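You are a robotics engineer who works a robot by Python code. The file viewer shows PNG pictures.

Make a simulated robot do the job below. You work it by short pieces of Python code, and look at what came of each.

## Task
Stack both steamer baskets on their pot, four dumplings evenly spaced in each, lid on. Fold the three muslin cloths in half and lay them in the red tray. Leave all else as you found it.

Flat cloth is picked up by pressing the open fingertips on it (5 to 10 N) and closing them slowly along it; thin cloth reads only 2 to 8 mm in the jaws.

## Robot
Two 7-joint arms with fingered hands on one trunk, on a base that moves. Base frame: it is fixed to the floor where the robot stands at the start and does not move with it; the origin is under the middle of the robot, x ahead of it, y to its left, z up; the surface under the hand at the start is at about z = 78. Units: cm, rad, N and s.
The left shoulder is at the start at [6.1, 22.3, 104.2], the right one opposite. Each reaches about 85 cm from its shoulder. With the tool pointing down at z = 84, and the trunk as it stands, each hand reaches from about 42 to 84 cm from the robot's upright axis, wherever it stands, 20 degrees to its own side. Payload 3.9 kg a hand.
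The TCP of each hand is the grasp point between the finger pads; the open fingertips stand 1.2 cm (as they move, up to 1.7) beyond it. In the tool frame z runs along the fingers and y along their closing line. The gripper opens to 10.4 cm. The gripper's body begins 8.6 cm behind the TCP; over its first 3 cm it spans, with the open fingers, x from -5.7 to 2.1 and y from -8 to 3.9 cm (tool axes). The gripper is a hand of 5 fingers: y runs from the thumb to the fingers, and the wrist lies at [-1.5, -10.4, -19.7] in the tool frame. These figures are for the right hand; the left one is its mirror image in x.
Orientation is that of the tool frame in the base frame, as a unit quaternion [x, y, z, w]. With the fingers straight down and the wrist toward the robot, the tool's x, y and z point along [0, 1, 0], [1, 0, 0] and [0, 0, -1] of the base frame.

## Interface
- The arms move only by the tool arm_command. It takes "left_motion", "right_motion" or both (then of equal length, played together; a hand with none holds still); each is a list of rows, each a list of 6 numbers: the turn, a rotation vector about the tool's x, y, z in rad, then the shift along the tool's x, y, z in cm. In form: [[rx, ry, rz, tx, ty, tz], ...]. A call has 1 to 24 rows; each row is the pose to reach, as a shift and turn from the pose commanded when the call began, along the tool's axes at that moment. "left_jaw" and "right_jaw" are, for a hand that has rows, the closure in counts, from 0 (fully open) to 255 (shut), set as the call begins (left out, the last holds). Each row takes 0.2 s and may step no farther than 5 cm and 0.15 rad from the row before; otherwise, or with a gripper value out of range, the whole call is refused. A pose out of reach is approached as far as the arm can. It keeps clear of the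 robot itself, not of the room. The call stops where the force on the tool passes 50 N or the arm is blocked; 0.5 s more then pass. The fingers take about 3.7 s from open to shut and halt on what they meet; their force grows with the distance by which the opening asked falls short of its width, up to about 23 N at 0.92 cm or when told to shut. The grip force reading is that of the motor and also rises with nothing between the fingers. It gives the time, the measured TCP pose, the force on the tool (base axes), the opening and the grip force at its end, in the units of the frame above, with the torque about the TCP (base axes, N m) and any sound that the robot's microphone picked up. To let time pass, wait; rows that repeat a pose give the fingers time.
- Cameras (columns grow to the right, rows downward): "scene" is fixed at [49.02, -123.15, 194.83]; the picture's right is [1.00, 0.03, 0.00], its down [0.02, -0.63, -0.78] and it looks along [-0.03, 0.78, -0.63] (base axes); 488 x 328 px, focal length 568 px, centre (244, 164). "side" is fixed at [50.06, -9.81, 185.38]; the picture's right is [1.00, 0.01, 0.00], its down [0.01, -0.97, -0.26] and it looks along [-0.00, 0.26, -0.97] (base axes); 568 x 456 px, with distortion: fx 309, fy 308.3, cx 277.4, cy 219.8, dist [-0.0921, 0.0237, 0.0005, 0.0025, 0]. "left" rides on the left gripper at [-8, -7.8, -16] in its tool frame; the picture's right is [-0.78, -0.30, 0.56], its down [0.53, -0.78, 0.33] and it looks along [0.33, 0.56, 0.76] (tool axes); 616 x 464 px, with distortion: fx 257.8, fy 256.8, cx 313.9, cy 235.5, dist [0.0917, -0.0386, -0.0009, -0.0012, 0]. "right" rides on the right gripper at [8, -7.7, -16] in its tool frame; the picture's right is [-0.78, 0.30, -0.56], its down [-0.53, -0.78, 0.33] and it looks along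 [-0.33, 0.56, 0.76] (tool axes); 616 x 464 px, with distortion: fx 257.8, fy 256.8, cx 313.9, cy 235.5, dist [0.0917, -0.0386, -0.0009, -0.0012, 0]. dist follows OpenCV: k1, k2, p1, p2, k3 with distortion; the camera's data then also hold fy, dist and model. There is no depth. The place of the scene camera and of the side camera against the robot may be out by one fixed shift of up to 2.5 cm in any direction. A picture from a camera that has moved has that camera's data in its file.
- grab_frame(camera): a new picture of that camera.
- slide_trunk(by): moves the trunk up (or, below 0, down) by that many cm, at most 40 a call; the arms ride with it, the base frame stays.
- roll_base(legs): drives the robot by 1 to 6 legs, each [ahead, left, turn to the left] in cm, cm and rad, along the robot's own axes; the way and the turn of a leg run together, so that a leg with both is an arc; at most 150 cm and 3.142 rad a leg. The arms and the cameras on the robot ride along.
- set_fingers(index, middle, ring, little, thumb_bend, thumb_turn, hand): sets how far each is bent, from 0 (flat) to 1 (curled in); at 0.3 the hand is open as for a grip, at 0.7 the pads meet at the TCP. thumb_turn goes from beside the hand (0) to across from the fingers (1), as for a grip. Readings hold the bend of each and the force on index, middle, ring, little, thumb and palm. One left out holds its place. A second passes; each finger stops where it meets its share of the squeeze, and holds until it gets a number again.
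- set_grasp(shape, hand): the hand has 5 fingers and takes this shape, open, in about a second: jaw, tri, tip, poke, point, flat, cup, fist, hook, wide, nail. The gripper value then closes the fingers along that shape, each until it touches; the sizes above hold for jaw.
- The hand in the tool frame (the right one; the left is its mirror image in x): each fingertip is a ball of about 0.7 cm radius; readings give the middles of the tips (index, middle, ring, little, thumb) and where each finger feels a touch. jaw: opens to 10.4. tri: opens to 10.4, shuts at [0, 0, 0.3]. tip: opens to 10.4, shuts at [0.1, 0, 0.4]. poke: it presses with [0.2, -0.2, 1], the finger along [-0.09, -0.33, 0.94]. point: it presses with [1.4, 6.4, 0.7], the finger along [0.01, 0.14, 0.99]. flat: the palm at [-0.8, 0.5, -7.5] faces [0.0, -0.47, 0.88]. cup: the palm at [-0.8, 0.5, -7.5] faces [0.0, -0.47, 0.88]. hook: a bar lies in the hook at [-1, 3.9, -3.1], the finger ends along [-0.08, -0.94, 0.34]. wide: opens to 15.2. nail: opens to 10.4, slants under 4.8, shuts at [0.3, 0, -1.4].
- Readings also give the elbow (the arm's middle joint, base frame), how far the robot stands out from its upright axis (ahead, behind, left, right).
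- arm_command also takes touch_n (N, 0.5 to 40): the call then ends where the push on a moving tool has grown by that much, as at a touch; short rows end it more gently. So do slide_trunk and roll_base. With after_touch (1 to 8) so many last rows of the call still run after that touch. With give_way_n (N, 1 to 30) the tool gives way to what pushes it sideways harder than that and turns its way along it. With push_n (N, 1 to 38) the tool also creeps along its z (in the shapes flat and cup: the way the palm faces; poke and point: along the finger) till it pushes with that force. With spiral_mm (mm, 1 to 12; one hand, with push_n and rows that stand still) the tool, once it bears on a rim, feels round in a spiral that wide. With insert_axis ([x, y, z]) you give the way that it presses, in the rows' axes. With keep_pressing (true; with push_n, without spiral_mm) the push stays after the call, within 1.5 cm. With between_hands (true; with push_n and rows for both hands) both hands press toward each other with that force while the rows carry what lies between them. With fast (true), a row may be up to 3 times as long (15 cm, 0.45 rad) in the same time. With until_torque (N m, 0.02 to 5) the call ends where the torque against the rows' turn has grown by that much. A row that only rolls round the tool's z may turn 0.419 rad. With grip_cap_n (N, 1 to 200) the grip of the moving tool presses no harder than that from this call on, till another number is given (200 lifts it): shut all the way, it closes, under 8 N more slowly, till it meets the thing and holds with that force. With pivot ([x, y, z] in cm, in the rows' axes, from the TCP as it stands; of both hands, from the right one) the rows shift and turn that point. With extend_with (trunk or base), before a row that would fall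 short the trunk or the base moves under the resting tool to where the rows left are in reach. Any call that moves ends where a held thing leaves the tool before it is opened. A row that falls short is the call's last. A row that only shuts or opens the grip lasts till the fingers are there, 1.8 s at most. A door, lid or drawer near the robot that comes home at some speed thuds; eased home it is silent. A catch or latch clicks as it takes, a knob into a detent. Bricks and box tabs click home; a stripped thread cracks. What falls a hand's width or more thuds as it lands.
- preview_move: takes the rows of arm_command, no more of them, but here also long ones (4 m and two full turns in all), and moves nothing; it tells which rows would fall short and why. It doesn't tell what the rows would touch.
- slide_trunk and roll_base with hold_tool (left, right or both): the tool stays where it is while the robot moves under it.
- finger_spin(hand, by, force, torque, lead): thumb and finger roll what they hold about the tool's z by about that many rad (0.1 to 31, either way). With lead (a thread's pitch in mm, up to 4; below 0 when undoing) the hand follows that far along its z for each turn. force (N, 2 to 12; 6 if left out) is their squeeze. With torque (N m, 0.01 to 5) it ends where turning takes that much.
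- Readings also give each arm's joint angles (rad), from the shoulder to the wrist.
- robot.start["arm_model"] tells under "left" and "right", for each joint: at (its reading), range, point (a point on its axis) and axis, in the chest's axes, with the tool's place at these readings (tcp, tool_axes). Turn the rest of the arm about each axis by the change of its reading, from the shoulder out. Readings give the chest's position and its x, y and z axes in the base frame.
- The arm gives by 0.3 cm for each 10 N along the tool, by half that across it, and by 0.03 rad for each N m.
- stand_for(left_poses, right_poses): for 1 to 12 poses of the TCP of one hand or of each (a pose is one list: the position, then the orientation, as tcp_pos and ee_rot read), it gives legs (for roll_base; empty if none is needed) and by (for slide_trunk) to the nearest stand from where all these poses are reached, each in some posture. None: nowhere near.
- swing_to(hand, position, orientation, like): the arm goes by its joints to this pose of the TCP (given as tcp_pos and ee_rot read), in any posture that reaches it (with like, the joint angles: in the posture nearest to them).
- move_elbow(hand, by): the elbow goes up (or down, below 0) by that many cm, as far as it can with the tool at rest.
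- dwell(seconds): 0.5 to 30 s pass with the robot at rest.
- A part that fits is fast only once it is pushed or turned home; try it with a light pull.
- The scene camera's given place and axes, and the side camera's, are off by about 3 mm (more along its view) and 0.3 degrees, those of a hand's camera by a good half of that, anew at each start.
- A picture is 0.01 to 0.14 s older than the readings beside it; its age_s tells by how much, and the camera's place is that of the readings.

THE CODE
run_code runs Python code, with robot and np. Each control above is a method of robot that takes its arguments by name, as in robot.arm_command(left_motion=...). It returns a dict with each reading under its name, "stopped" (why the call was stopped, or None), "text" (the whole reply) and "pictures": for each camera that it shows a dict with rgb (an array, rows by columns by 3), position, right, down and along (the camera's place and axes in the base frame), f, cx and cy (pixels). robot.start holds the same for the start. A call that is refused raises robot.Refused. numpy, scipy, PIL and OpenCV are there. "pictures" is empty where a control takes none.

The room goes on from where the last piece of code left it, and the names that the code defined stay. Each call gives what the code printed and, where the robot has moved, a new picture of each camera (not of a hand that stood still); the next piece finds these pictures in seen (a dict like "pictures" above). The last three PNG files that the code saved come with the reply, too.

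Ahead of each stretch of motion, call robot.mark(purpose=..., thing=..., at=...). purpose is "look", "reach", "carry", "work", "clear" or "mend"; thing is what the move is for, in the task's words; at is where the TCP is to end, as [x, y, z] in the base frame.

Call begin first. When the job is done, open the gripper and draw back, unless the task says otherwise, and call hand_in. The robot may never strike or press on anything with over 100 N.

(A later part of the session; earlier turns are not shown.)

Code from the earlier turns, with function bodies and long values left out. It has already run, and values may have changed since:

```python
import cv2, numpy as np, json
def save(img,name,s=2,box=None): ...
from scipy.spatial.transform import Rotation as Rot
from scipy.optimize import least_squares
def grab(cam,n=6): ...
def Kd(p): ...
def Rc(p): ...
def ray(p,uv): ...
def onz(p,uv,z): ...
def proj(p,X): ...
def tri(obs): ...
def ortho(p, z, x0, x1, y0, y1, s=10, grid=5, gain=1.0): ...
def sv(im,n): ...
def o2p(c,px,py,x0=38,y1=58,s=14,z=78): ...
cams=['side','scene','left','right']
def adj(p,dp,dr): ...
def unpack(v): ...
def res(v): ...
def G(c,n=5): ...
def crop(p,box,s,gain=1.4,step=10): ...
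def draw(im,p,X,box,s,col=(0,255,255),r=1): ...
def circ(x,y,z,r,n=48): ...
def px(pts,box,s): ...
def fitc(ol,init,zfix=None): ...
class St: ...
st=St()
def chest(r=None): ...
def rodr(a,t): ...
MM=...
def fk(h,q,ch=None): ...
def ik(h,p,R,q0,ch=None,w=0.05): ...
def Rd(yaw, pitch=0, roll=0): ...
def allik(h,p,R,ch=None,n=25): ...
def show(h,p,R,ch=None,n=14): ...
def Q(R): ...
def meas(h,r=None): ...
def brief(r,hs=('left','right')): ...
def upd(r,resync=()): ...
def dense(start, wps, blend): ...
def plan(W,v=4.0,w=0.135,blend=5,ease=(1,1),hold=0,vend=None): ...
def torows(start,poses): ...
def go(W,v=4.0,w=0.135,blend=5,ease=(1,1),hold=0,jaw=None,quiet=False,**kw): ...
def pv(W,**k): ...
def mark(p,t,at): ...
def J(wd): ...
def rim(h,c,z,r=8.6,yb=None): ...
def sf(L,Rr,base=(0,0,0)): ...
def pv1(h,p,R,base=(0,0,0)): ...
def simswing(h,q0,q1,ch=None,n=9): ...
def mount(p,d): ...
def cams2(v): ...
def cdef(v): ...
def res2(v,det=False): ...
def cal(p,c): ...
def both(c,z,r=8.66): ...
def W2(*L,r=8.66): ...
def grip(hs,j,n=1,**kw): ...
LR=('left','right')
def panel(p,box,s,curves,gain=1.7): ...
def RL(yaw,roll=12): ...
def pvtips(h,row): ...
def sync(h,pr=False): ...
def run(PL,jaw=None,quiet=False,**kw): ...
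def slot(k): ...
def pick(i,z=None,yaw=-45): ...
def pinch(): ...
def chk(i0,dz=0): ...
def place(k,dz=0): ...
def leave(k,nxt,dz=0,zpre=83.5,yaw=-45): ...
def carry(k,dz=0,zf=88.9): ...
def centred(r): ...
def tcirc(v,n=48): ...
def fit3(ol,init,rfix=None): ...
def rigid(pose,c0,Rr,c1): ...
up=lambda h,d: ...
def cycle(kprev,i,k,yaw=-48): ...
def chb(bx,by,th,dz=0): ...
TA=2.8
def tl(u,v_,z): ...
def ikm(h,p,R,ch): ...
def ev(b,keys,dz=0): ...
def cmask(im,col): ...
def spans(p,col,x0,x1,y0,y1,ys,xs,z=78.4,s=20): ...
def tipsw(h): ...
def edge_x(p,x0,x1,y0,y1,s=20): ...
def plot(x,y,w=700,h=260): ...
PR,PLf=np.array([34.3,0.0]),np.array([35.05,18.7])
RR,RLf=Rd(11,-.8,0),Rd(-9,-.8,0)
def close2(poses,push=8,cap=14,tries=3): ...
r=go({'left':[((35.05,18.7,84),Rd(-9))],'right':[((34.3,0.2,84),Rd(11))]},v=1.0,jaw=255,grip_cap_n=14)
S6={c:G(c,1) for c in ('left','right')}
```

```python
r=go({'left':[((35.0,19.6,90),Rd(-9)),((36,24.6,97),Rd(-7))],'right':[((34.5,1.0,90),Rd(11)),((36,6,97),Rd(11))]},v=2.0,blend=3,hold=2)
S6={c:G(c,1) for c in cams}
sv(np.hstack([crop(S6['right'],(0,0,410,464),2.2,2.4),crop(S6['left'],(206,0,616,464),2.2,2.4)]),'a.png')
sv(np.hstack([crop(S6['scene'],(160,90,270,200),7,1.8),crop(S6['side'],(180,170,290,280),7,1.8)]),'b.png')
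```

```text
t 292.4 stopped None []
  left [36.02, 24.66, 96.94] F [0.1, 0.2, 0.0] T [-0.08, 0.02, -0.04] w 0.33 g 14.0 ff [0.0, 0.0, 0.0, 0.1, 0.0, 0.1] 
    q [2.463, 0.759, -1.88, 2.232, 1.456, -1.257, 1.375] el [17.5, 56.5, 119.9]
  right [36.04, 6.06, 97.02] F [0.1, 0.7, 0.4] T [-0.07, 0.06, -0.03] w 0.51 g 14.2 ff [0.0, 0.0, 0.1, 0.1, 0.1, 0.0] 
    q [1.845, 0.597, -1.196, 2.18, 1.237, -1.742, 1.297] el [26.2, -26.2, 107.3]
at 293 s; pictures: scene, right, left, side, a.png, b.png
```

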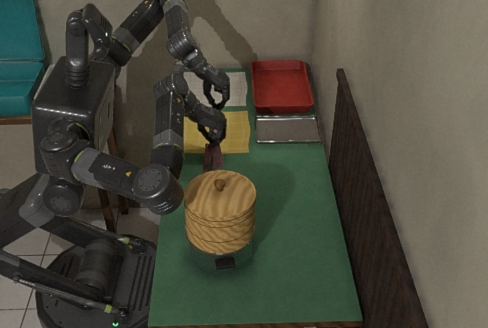

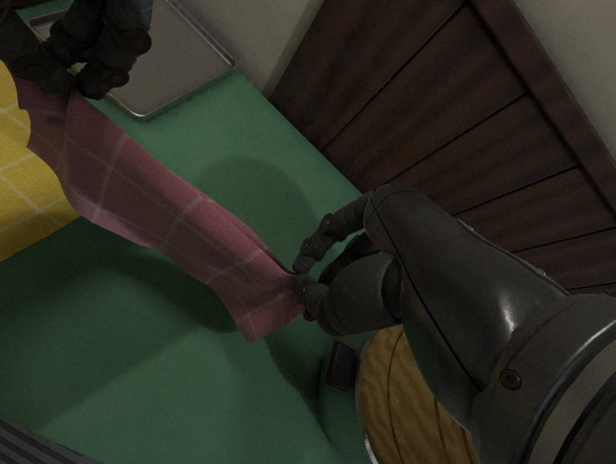

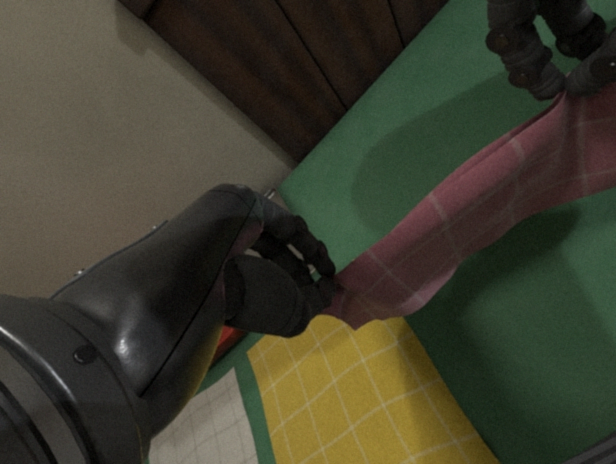

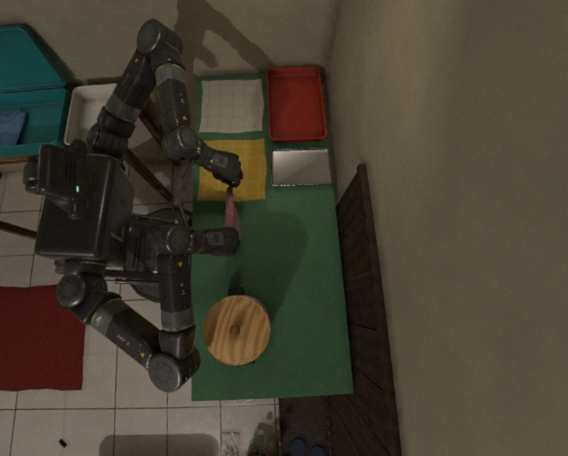

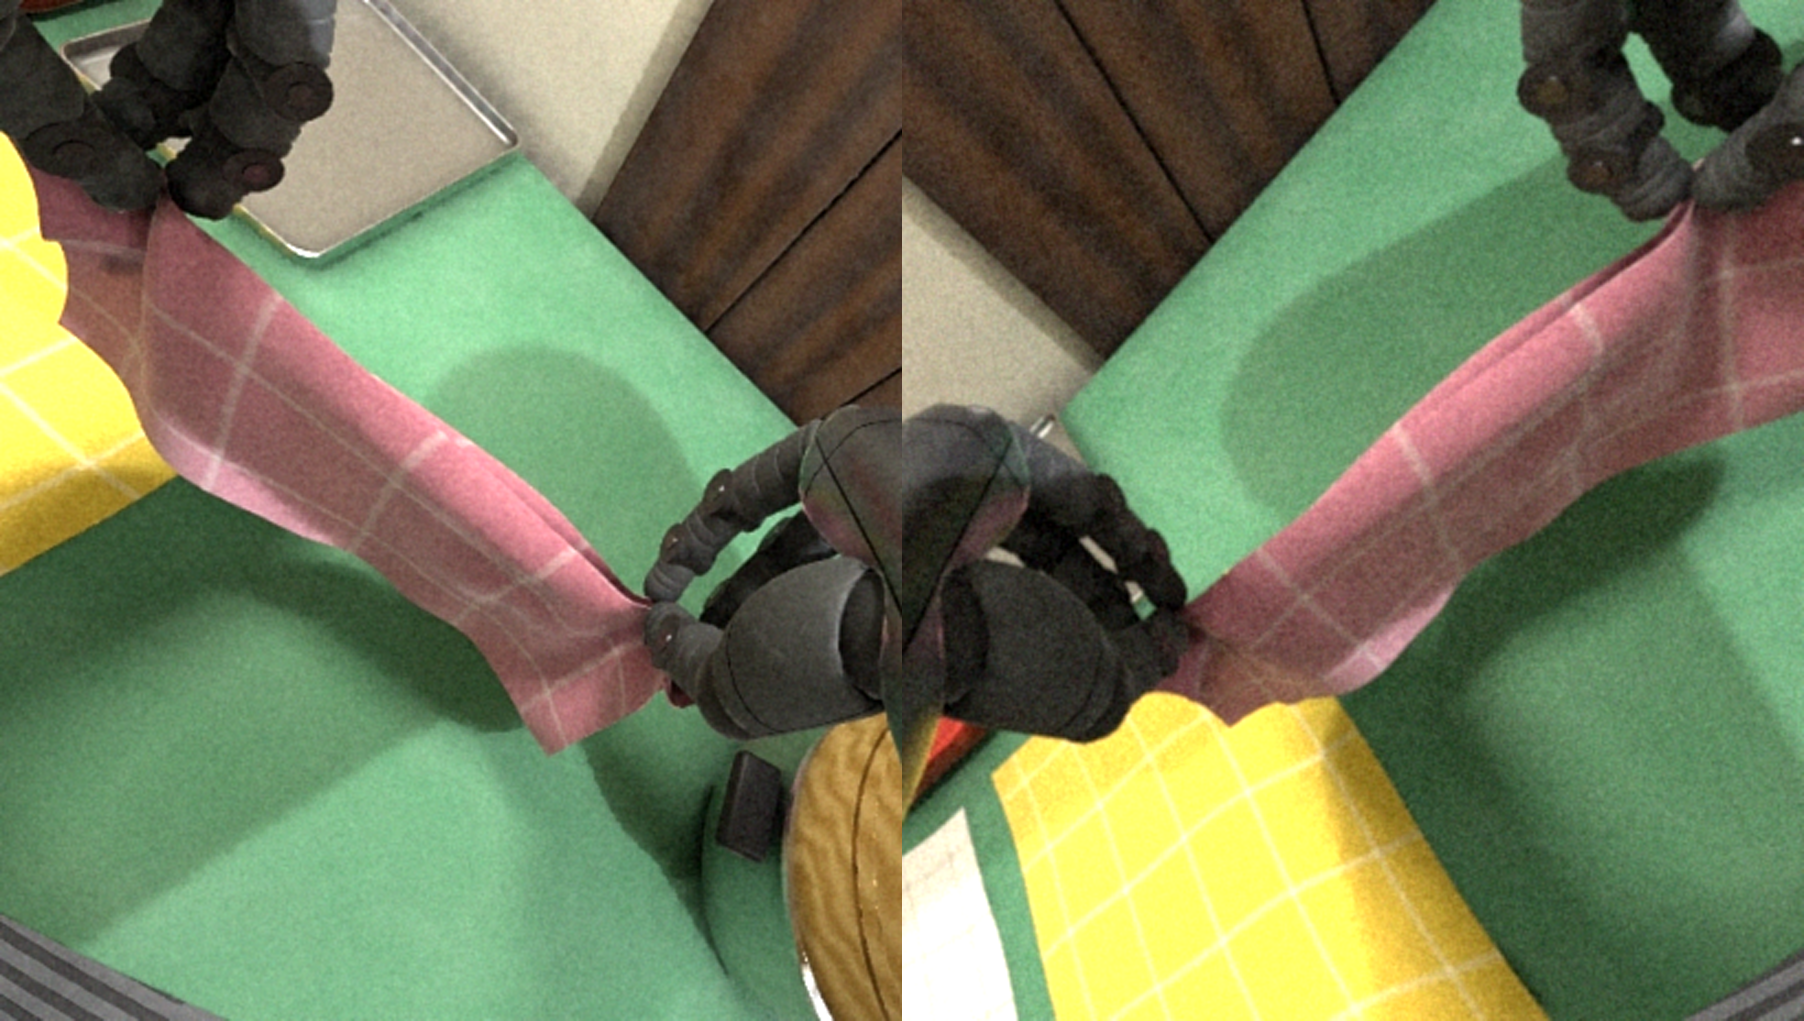

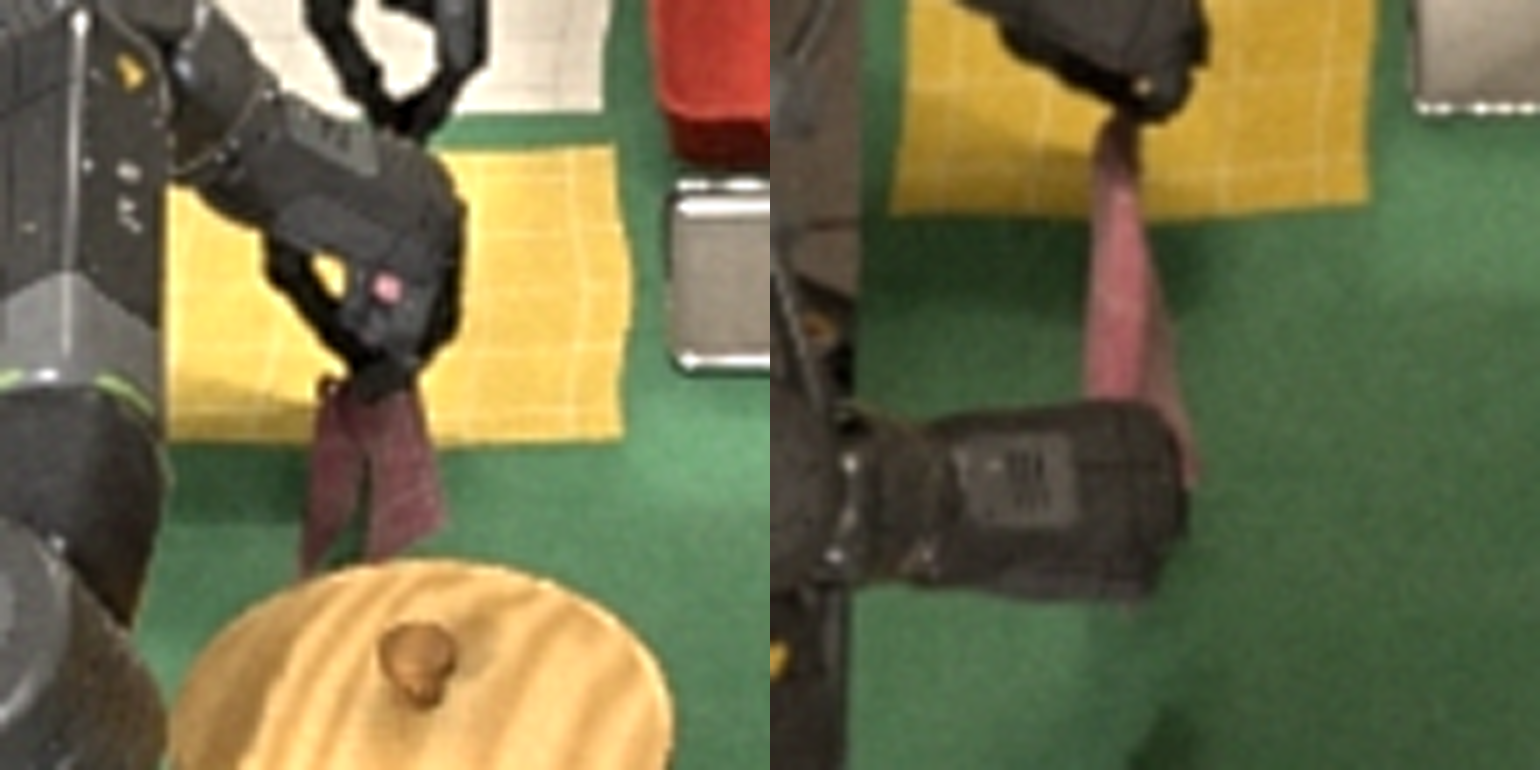

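```python
print(tri([(S6['right'],px([(62,322)],(0,0),2.2)[0]),(S6['left'],px([(330,725)],(206,0),2.2)[0])]))
print(tri([(S6['right'],px([(551,753)],(0,0),2.2)[0]),(S6['scene'],px([(301,580)],(160,90),7)[0])]))
print('stripe ends',tri([(S6['right'],px([(208,490)],(0,0),2.2)[0]),(S6['left'],px([(480,668)],(206,0),2.2)[0])]),tri([(S6['right'],px([(350,552)],(0,0),2.2)[0]),(S6['left'],px([(562,578)],(206,0),2.2)[0])]),tri([(S6['right'],px([(458,630)],(0,0),2.2)[0]),(S6['left'],px([(680,492)],(206,0),2.2)[0])]))
mark('carry','pink muslin cloth',tl(-5,-9.5,80))
r=upd(robot.move_elbow(hand='right',by=10)); brief(r,['right'])
if r['right_elbow'][2]>114:
    r=upd(robot.roll_base(legs=[[6.0,4.7,np.radians(25)]])); brief(r); print(r['robot x, y, heading'],r['stands out'])
    for h in LR: sync(h)
```

```text
(array([34.24, 27.1 , 88.33]), [array([ 0.7, -0.3]), array([0.3, 0.4])])
(array([32.7 ,  4.12, 87.15]), [array([ 0.1, -0.2]), array([-0.1, -0. ])])
stripe ends (array([32.94, 20.48, 87.63]), [array([ 1. , -0.6]), array([0.6, 0.8])]) (array([34.17, 15.83, 87.42]), [array([ 0.4, -0.3]), array([0.3, 0.4])]) (array([34.59, 10.59, 86.61]), [array([ 0.9, -0.8]), array([1., 1.])])
t 294.2 stopped None []
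  right [36.08, 6.06, 96.97] F [0.1, 0.5, 0.3] T [-0.04, 0.05, -0.01] w 0.51 g 14.2 ff [0.1, 0.1, 0.0, 0.0, 0.0, 0.0] 
    q [2.241, 0.649, -1.632, 2.178, 1.391, -1.403, 1.386] el [22.4, -27.5, 116.7]
t 296.6 stopped None []
  left [31.85, 47.89, 96.91] F [0.1, 0.4, -0.1] T [-0.1, 0.01, -0.04] w 0.0 g 14.1 ff [0.0, 0.0, 0.0, 0.0, 0.0, 0.1] 
    q [2.463, 0.757, -1.881, 2.232, 1.452, -1.26, 1.384] el [1.8, 69.0, 119.9]
  right [39.67, 30.95, 96.98] F [-0.4, 0.5, 0.5] T [-0.08, 0.0, -0.04] w 0.51 g 13.6 ff [0.0, 0.1, 0.1, 0.0, 0.0, 0.0] 
    q [2.239, 0.649, -1.63, 2.178, 1.391, -1.403, 1.386] el [41.3, -5.2, 116.7]
[-3.02, 19.22, 0.433] [49.0, 43.0, 51.0, 47.0]
at 298 s; pictures: scene, right, left, side
```

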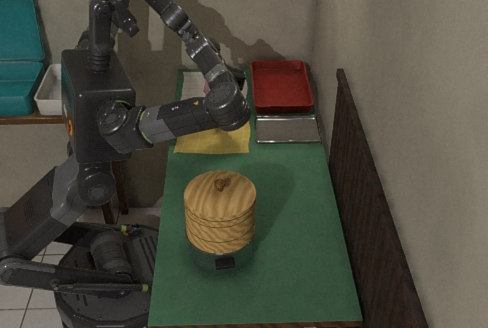

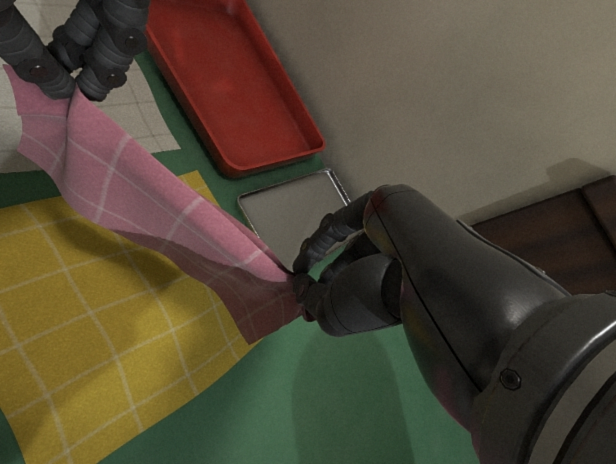

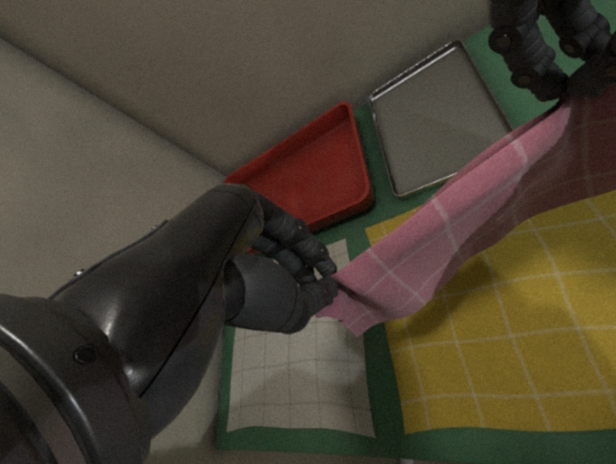

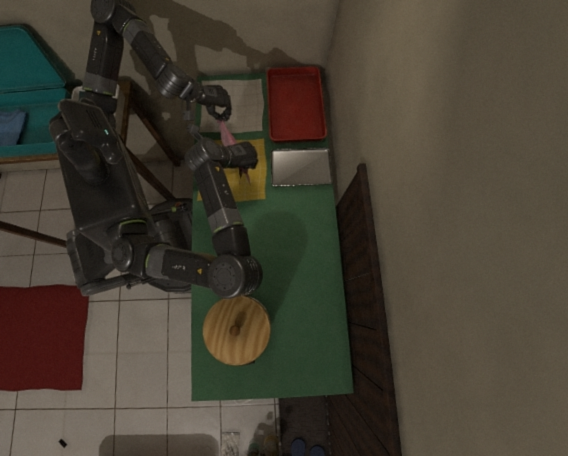

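```python
S7={c:G(c,2) for c in ('left','right')}
sv(np.hstack([ortho(S7['right'],82.2,42,74,44,86,18,grid=2,gain=1.9),ortho(S7['right'],78.5,42,74,44,86,18,grid=2,gain=2.2),ortho(S7['left'],82.2,42,74,44,86,18,grid=2,gain=1.9)]),'a.png')
# wall corner and table end from the left camera
Lq=S7['left']; print('corner line',ray(Lq,[(0,38),(205,165)]))
for uv in[(0,38),(100,100),(205,165)]:
    v_=ray(Lq,[uv])[0]; o=Lq['position']; print(uv,[np.round(o+v_*(x-o[0])/v_[0],1) for x in (70,72)])
print('table end',onz(Lq,[(218,449),(227,340)],78.2))
print(o,st.r['chest position'])
for b in[(-3,19.2,25),(2,21.5,25)]:
    ch=chb(*b)
    for u,z,pt in[(-6,98,8),(-6,90,5),(4,80,0),(5.5,83,0)]:
        print(b,u,z,[ '%s e%.1f m%.2f j%d'%((h,)+ikm(h,tl(u,v_,z),Rd(yw,pt),ch)[1:]) for h,v_,yw in(('left',9.1,5),('right',-10.1,20))])
```

```text
corner line [[ 0.67  0.74  0.08]
 [ 0.61  0.68 -0.4 ]]
(0, 38) [array([ 70. ,  85.3, 117.8]), array([ 72. ,  87.5, 118. ])]
(100, 100) [array([ 70. ,  85.4, 105.3]), array([ 72. ,  87.6, 104.9])]
(205, 165) [array([70. , 85.6, 84.9]), array([72. , 87.8, 83.6])]
table end [[15.23 79.65 78.2 ]
 [30.74 80.27 78.2 ]]
[ 26.93  37.89 112.87] [-1.06, 19.83, 104.67]
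(-3, 19.2, 25) -6 98 ['left e0.0 m0.85 j6', 'right e0.0 m0.33 j2']
(-3, 19.2, 25) -6 90 ['left e0.0 m0.92 j6', 'right e0.0 m0.34 j2']
(-3, 19.2, 25) 4 80 ['left e1.9 m0.10 j4', 'right e0.1 m0.07 j2']
(-3, 19.2, 25) 5.5 83 ['left e2.7 m0.10 j4', 'right e0.6 m0.04 j2']
(2, 21.5, 25) -6 98 ['left e0.0 m0.84 j6', 'right e0.0 m0.40 j2']
(2, 21.5, 25) -6 90 ['left e0.0 m0.91 j6', 'right e0.0 m0.40 j2']
(2, 21.5, 25) 4 80 ['left e0.0 m0.70 j4', 'right e0.0 m0.35 j2']
(2, 21.5, 25) 5.5 83 ['left e0.0 m0.55 j4', 'right e0.0 m0.34 j2']
at 298 s; pictures: a.png
```

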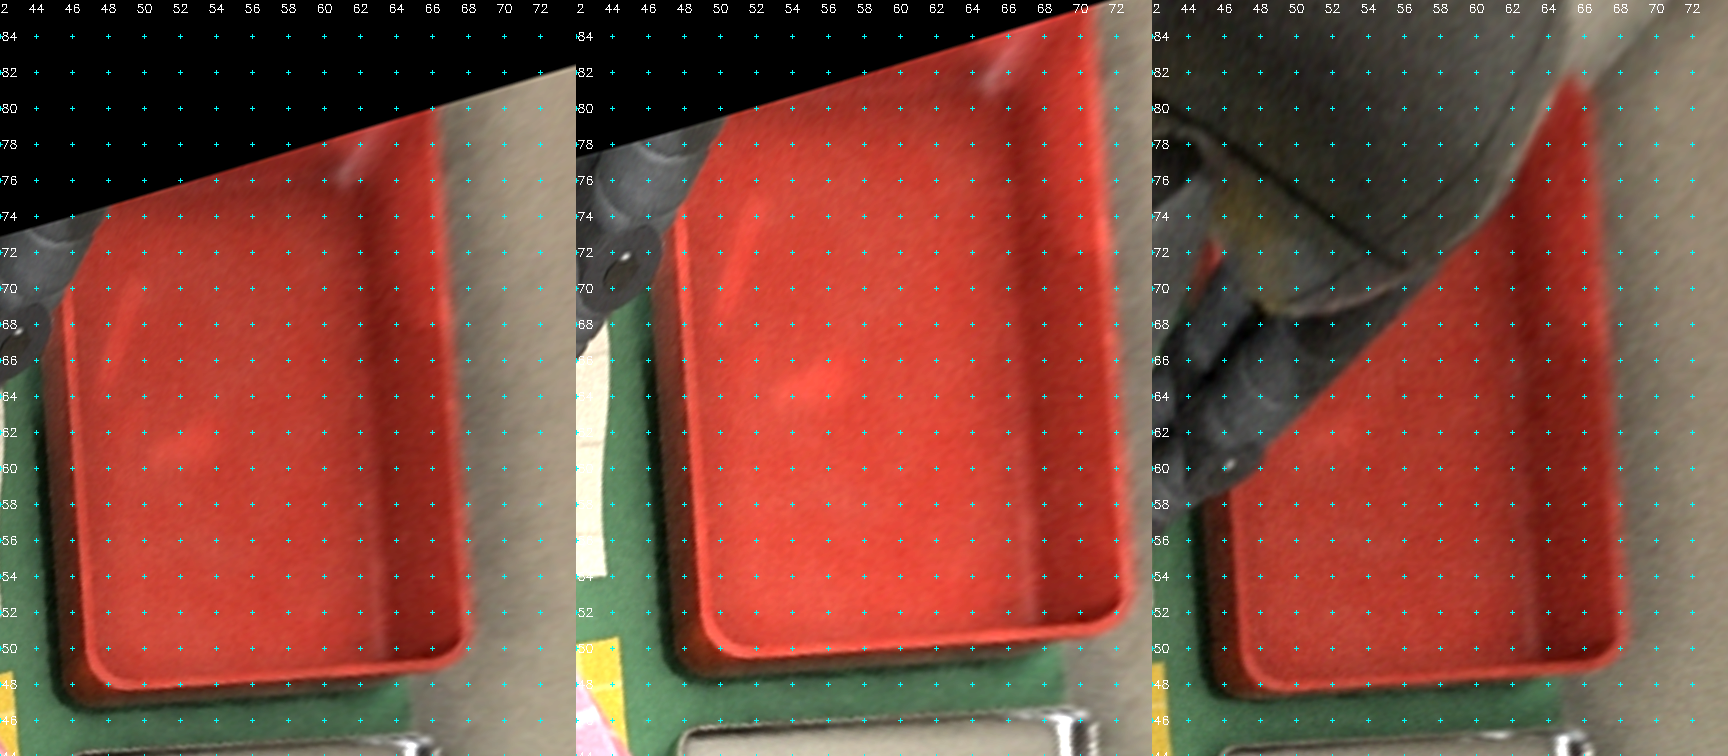

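```python
import inspect
S=G('side',3); C=G('scene',3)
sv(crop(S,(120,0,420,260),3,1.0),'a.png')
sv(crop(C,(100,0,400,200),3,1.0),'b.png')
```

```text
at 298 s; pictures: a.png, b.png
```

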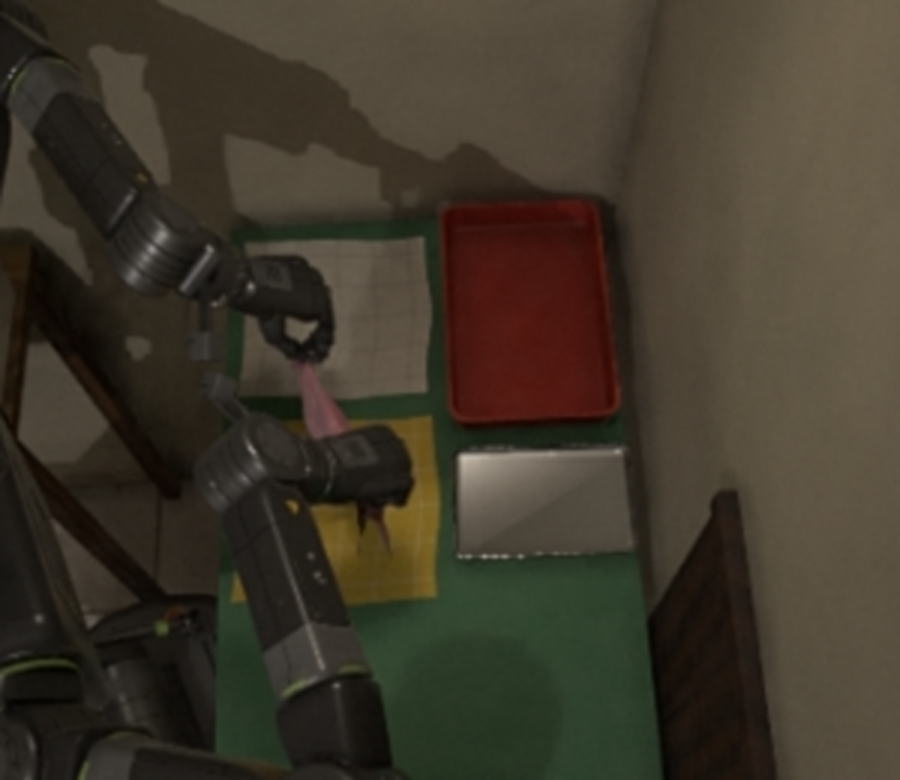

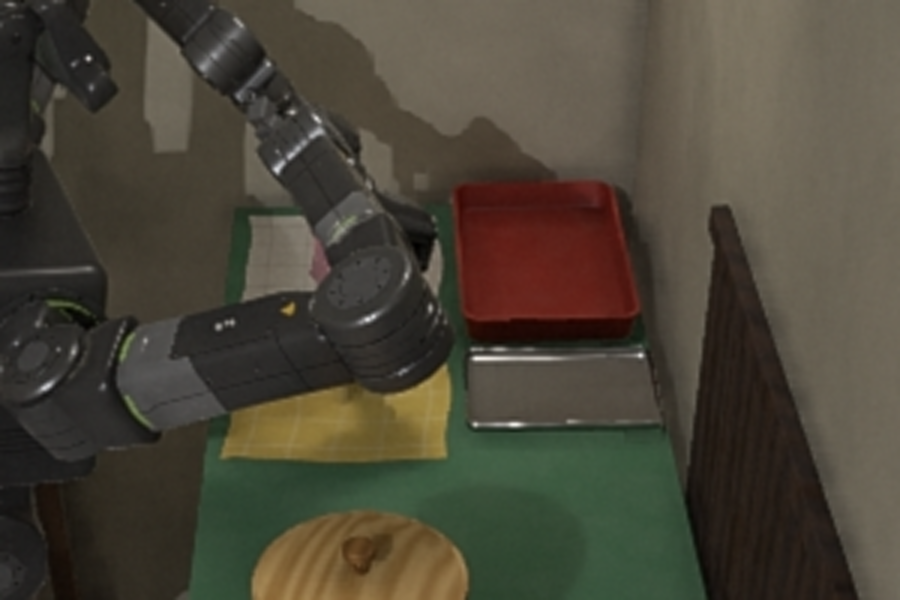

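```python
L=G('left',3); Rr=G('right',3)
sv(crop(L,(0,0,616,464),1.5,1.3),'a.png'); sv(crop(Rr,(0,0,616,464),1.5,1.3),'b.png')
print(st.r['text'])
```

```text
clock: 296.6
left_tcp_pos: [31.85, 47.89, 96.91]
left_ee_rot: [0.588, 0.809, -0.001, 0.0]
left_contact_force: [0.1, 0.4, -0.1]
left_ft_torque: [-0.1, 0.01, -0.04]
left_gripper_width: 0.0
left_grip_force: 14.1
left_shape: tri
left_bend: [0.7, 0.71, 1.0, 1.0, 0.69, 1.0]
left_finger forces: [0.0, 0.0, 0.0, 0.0, 0.0, 0.1]
left_fingertips: [[-0.81, 0.79, 0.29], [0.79, 0.03, 0.45], [2.49, -0.4, -6.63], [3.72, -0.42, -7.05], [-0.44, -0.61, 0.15]]
left_joint angles: [2.463, 0.757, -1.881, 2.232, 1.452, -1.26, 1.384]
left_elbow: [1.8, 69.0, 119.9]
right_tcp_pos: [39.67, 30.95, 96.98]
right_ee_rot: [0.456, 0.89, -0.001, 0.0]
right_contact_force: [-0.4, 0.5, 0.5]
right_ft_torque: [-0.08, 0.0, -0.04]
right_gripper_width: 0.51
right_grip_force: 13.6
right_shape: tri
right_bend: [0.7, 0.73, 1.0, 1.0, 0.68, 1.0]
right_finger forces: [0.0, 0.1, 0.1, 0.0, 0.0, 0.0]
right_fingertips: [[0.9, 0.98, 0.3], [-1.19, -0.33, 0.16], [-2.49, -0.35, -6.58], [-3.67, -0.49, -7.06], [0.44, -0.37, -0.01]]
right_joint angles: [2.239, 0.649, -1.63, 2.178, 1.391, -1.403, 1.386]
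right_elbow: [41.3, -5.2, 116.7]
trunk travel left (down, up): [-16.6, 22.6]
robot x, y, heading: [-3.02, 19.22, 0.433]
stands out: [49.0, 43.0, 51.0, 47.0]
chest position: [-1.06, 19.83, 104.67]
chest axes: [[0.8924, 0.4128, -0.1823], [-0.4199, 0.9076, -0.0002], [0.1654, 0.0767, 0.9832]]
at 298 s; pictures: a.png, b.png
```

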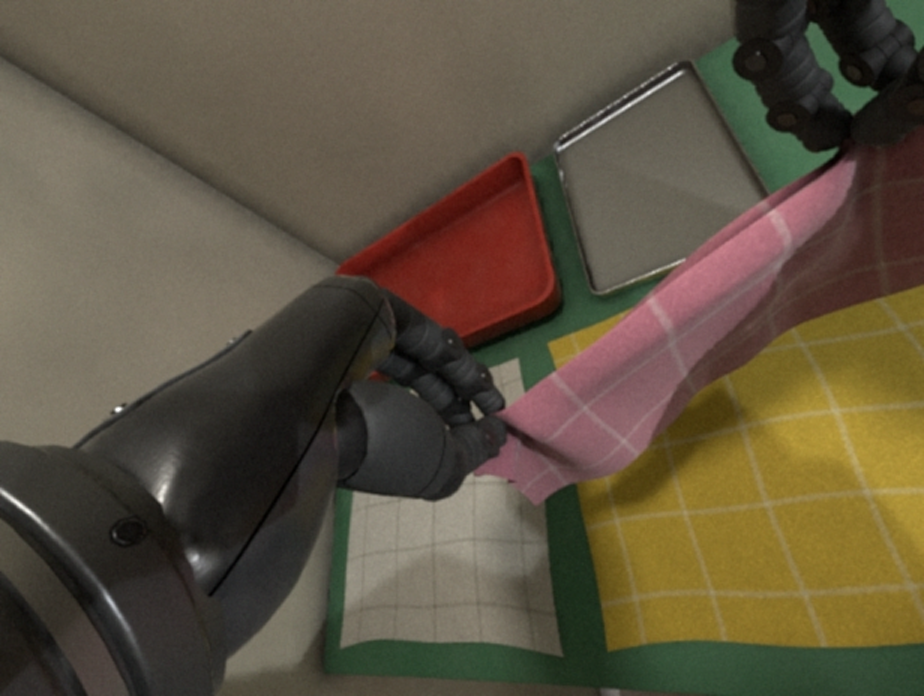

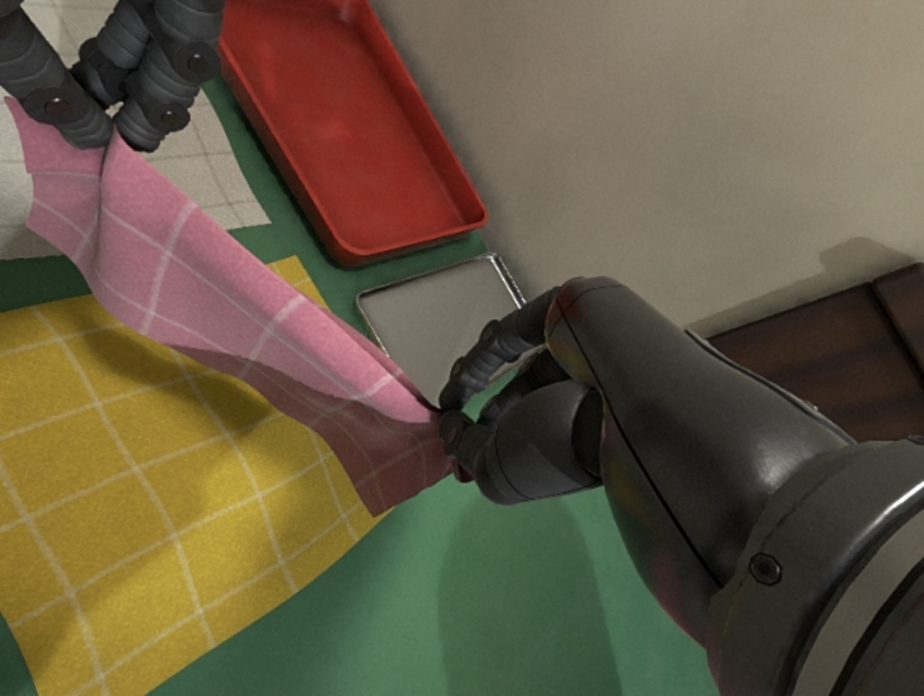

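```python
mark('carry','pink muslin cloth',tl(-6,9.1,98))
r=upd(robot.roll_base(legs=[[5.5,0,0]])); brief(r); print(r['robot x, y, heading'])
for h in LR: sync(h)
pl,pr_=st.cmd['left'][0],st.cmd['right'][0]
A_l=tl(-6,9.1,98.5); A_r=tl(-6,-10.0,98.5)
print(pl,pr_,A_l,A_r)
def bar(c,ang,sep,z):
    d=np.array([-np.sin(np.radians(ang)),np.cos(np.radians(ang)),0]); c=np.array([c[0],c[1],z]); return c+d*sep/2,c-d*sep/2
c0=(pl+pr_)/2; a0=np.degrees(np.arctan2(-(pl-pr_)[0],(pl-pr_)[1])); c1=(A_l+A_r)/2
print(c0,a0,c1)
W={'left':[],'right':[]}
for t in (0.33,0.66,1.0):
    c=c0+(c1-c0)*t; z=c0[2]+(98.5-c0[2])*min(1,t*2)
    a,b=bar(c,a0+(TA-a0)*t,18.65+0.45*t,z)
    W['left'].append((a,Rd(18+(5-18)*t))); W['right'].append((b,Rd(36+(20-36)*t)))
pv(W,v=2.5)
```

```text
t 299.5 stopped None []
  left [36.73, 50.15, 96.97] F [0.0, 0.3, -0.2] T [-0.06, -0.02, -0.04] w 0.0 g 14.2 ff [0.1, 0.0, 0.1, 0.1, 0.1, 0.0] 
    q [2.463, 0.757, -1.88, 2.232, 1.454, -1.26, 1.384] el [6.7, 71.3, 119.9]
  right [44.54, 33.22, 97.04] F [-0.1, 0.5, 0.2] T [-0.07, 0.02, -0.02] w 0.46 g 14.3 ff [0.0, 0.0, 0.1, 0.0, 0.0, 0.1] 
    q [2.241, 0.649, -1.63, 2.18, 1.391, -1.405, 1.386] el [46.3, -2.9, 116.7]
[1.96, 21.26, 0.428]
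[36.79 50.1  97.  ] [44.59 33.19 97.  ] [50.46 73.7  98.5 ] [51.4  54.62 98.5 ]
[40.69 41.65 97.  ] 24.78373208975315 [50.93 64.16 98.5 ]
13 rows; every row is in reach
left fingertips at the last pose, as now bent (base frame): [[51.3, 73.0, 98.1], [50.3, 74.6, 98.1], [49.7, 76.1, 105.1], [49.6, 77.3, 105.6], [50.0, 73.3, 98.3]]
right fingertips at the last pose, as now bent (base frame): [[52.0, 55.8, 98.2], [51.4, 53.4, 98.3], [51.9, 52.1, 105.1], [52.2, 51.0, 105.6], [51.0, 54.9, 98.5]]
at 302 s; pictures: scene, right, left, side
```

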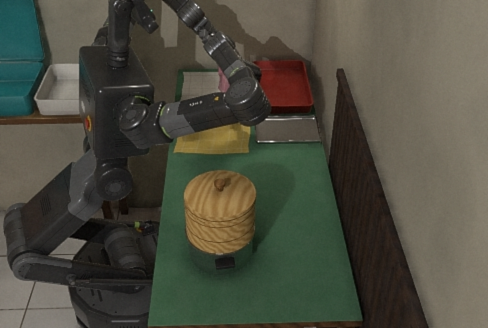

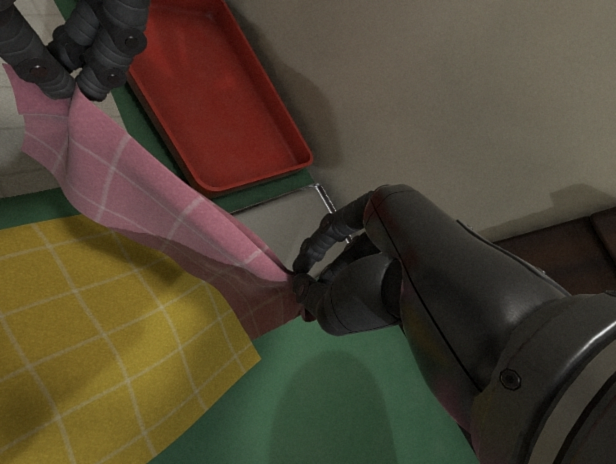

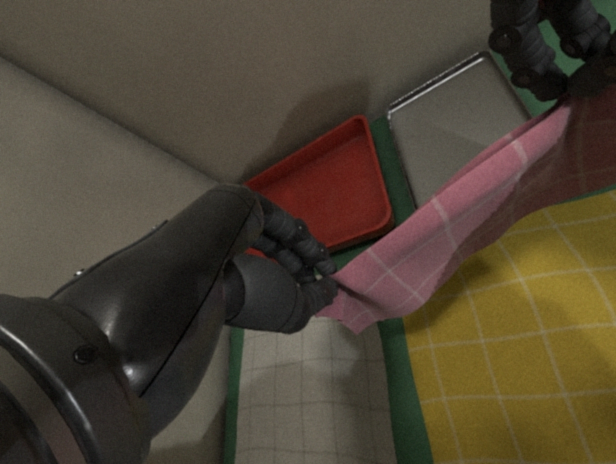

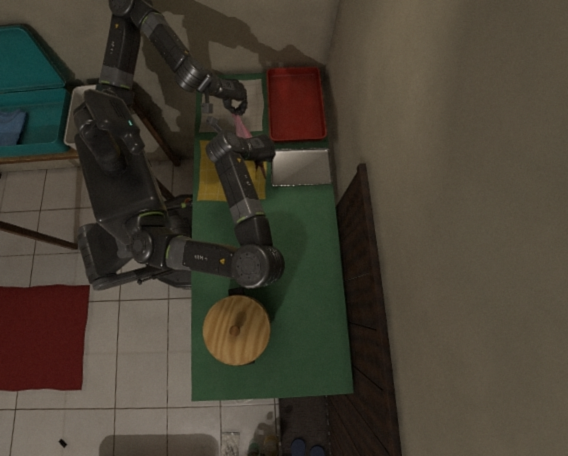

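```python
ch=(np.array(st.r['chest position']),np.array(st.r['chest axes']).T)
def track(h,poses,ch=None,q0=None,pr=True):
    if ch is None: ch=(np.array(st.r['chest position']),np.array(st.r['chest axes']).T)
    q=np.array(st.r[h+'_joint angles']) if q0 is None else np.array(q0); lo,hi=MM[h]['rng'].T
    for p,R in poses:
        qq=q.copy()
        def res(x):
            a,b,_,_=fk(h,x,ch); return np.r_[a-p,20*Rot.from_matrix(b@R.T).as_rotvec(),0.2*(x-qq)]
        q=least_squares(res,np.clip(qq,lo+.03,hi-.03),bounds=(lo+.02,hi-.02),max_nfev=30).x
        o=fk(h,q,ch)
        if pr: print(h,np.round(p,1),'err %.2f'%np.linalg.norm(o[0]-p),'q',np.round(q,2),'pts',np.round(np.array(o[2])[[3,5]],1).tolist())
    return q
print(MM['left']['rng'].T,MM['right']['rng'].T)
o=fk('left',np.array(st.r['left_joint angles']),ch); print(o[0],np.round(o[2],1))
for h in LR: track(h,W[h]+[(tl(4,9.1 if h=='left' else -10,80),W[h][-1][1])])
```

```text
[[-1.15 -0.4  -2.57  0.03 -2.86 -2.01 -3.  ]
 [ 2.97  2.57  2.57  2.51  2.86  2.01  3.  ]] [[-1.15 -0.4  -2.57  0.03 -2.86 -2.01 -3.  ]
 [ 2.97  2.57  2.57  2.51  2.86  2.01  3.  ]]
[36.76 49.9  97.1 ] [[  1.   37.5 104. ]
 [ -1.9  43.8 104.1]
 [  0.1  52.2 108.7]
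 [  6.9  71.1 120. ]
 [ 14.1  64.4 119.7]
 [ 26.4  48.1 116.8]
 [ 29.5  49.1 112.4]]
left [41.2 58.  98. ] err 0.00 q [ 2.39  0.86 -1.91  1.99  1.49 -1.16  0.97] pts [[5.0, 73.1, 117.2], [30.7, 57.0, 117.7]]
left [45.8 65.8 98.5] err 0.00 q [ 2.29  0.86 -1.88  1.67  1.59 -1.08  0.57] pts [[6.1, 73.6, 115.3], [35.2, 65.6, 118.2]]
left [50.5 73.7 98.5] err 0.00 q [ 2.16  0.77 -1.8   1.24  1.75 -1.07  0.12] pts [[10.0, 72.9, 113.4], [39.9, 74.3, 118.2]]
left [60.5 74.2 80. ] err 0.00 q [ 1.75  0.44 -1.77  0.7   1.8  -0.79 -0.12] pts [[20.7, 67.6, 103.5], [49.9, 74.8, 99.7]]
right [46.9 40.1 98. ] err 0.00 q [ 2.22  0.42 -1.65  1.91  1.37 -1.42  1.42] pts [[46.6, 4.2, 117.7], [38.7, 33.5, 117.7]]
right [49.1 47.2 98.5] err 0.00 q [ 2.2   0.2  -1.67  1.59  1.37 -1.43  1.41] pts [[45.5, 11.5, 117.7], [40.3, 41.3, 118.2]]
right [51.4 54.6 98.5] err 0.00 q [ 2.15 -0.06 -1.69  1.18  1.37 -1.43  1.33] pts [[42.6, 19.4, 116.5], [42.1, 49.6, 118.2]]
right [61.4 55.1 80. ] err 0.00 q [ 1.8  -0.09 -1.87  0.88  1.19 -1.09  1.23] pts [[44.2, 21.4, 105.1], [52.1, 50.1, 99.7]]
at 302 s; pictures: none, as the robot has not moved
```

```python
W={'left':[],'right':[]}
for t,c in ((0.4,(47.5,47.5)),(0.75,(50.9,56.5)),(1.0,c1[:2])):
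    z=c0[2]+(98.5-c0[2])*min(1,t*2.5)
    a,b=bar(c,a0+(TA-a0)*t,18.65+0.45*t,z)
    W['left'].append((a,Rd(18+(5-18)*t))); W['right'].append((b,Rd(36+(20-36)*t)))
for h in LR: track(h,W[h])
r=go(W,v=2.2,hold=2)
L=G('left',3); Rr=G('right',3); S=G('side',3); C=G('scene',3)
sv(crop(L,(0,0,616,464),1.5,1.3),'a.png'); sv(crop(Rr,(0,0,616,464),1.5,1.3),'b.png')
sv(np.hstack([crop(S,(220,40,350,170),5,1.3),crop(C,(200,0,330,130),5,1.3)]),'c.png')
```

```text
left [44.9 56.6 98.5] err 0.00 q [ 2.35  0.75 -1.89  1.87  1.5  -1.14  0.96] pts [[8.6, 71.6, 117.9], [34.4, 55.7, 118.2]]
left [49.5 65.9 98.5] err 0.00 q [ 2.23  0.76 -1.85  1.51  1.62 -1.07  0.49] pts [[9.6, 72.5, 115.2], [39.0, 65.9, 118.2]]
left [50.5 73.7 98.5] err 0.00 q [ 2.15  0.77 -1.79  1.24  1.75 -1.08  0.12] pts [[10.1, 72.9, 113.3], [39.9, 74.3, 118.2]]
right [50.1 38.4 98.5] err 0.00 q [ 2.22  0.49 -1.66  1.87  1.37 -1.41  1.33] pts [[46.8, 2.1, 117.1], [41.7, 32.0, 118.2]]
right [52.3 47.1 98.5] err 0.00 q [ 2.18  0.21 -1.68  1.51  1.36 -1.41  1.34] pts [[45.8, 11.3, 117.1], [43.3, 41.5, 118.2]]
right [51.4 54.6 98.5] err 0.00 q [ 2.15 -0.05 -1.69  1.18  1.36 -1.43  1.33] pts [[42.6, 19.4, 116.4], [42.1, 49.6, 118.2]]
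t 306.9 stopped None []
  left [50.48, 73.67, 98.51] F [0.2, -0.8, -0.1] T [-0.09, 0.02, -0.04] w 0.0 g 13.8 ff [0.0, 0.1, 0.1, 0.1, 0.0, 0.0] 
    q [2.173, 0.768, -1.819, 1.255, 1.751, -1.068, 0.14] el [9.8, 73.0, 113.71]
  right [51.45, 54.62, 98.58] F [0.0, 2.0, 0.3] T [-0.09, 0.05, -0.04] w 0.46 g 13.7 ff [0.1, 0.0, 0.0, 0.0, 0.0, 0.0] 
    q [2.149, -0.037, -1.669, 1.199, 1.349, -1.445, 1.335] el [42.8, 19.0, 116.4]
at 307 s; pictures: scene, right, left, side, a.png, b.png, c.png
```

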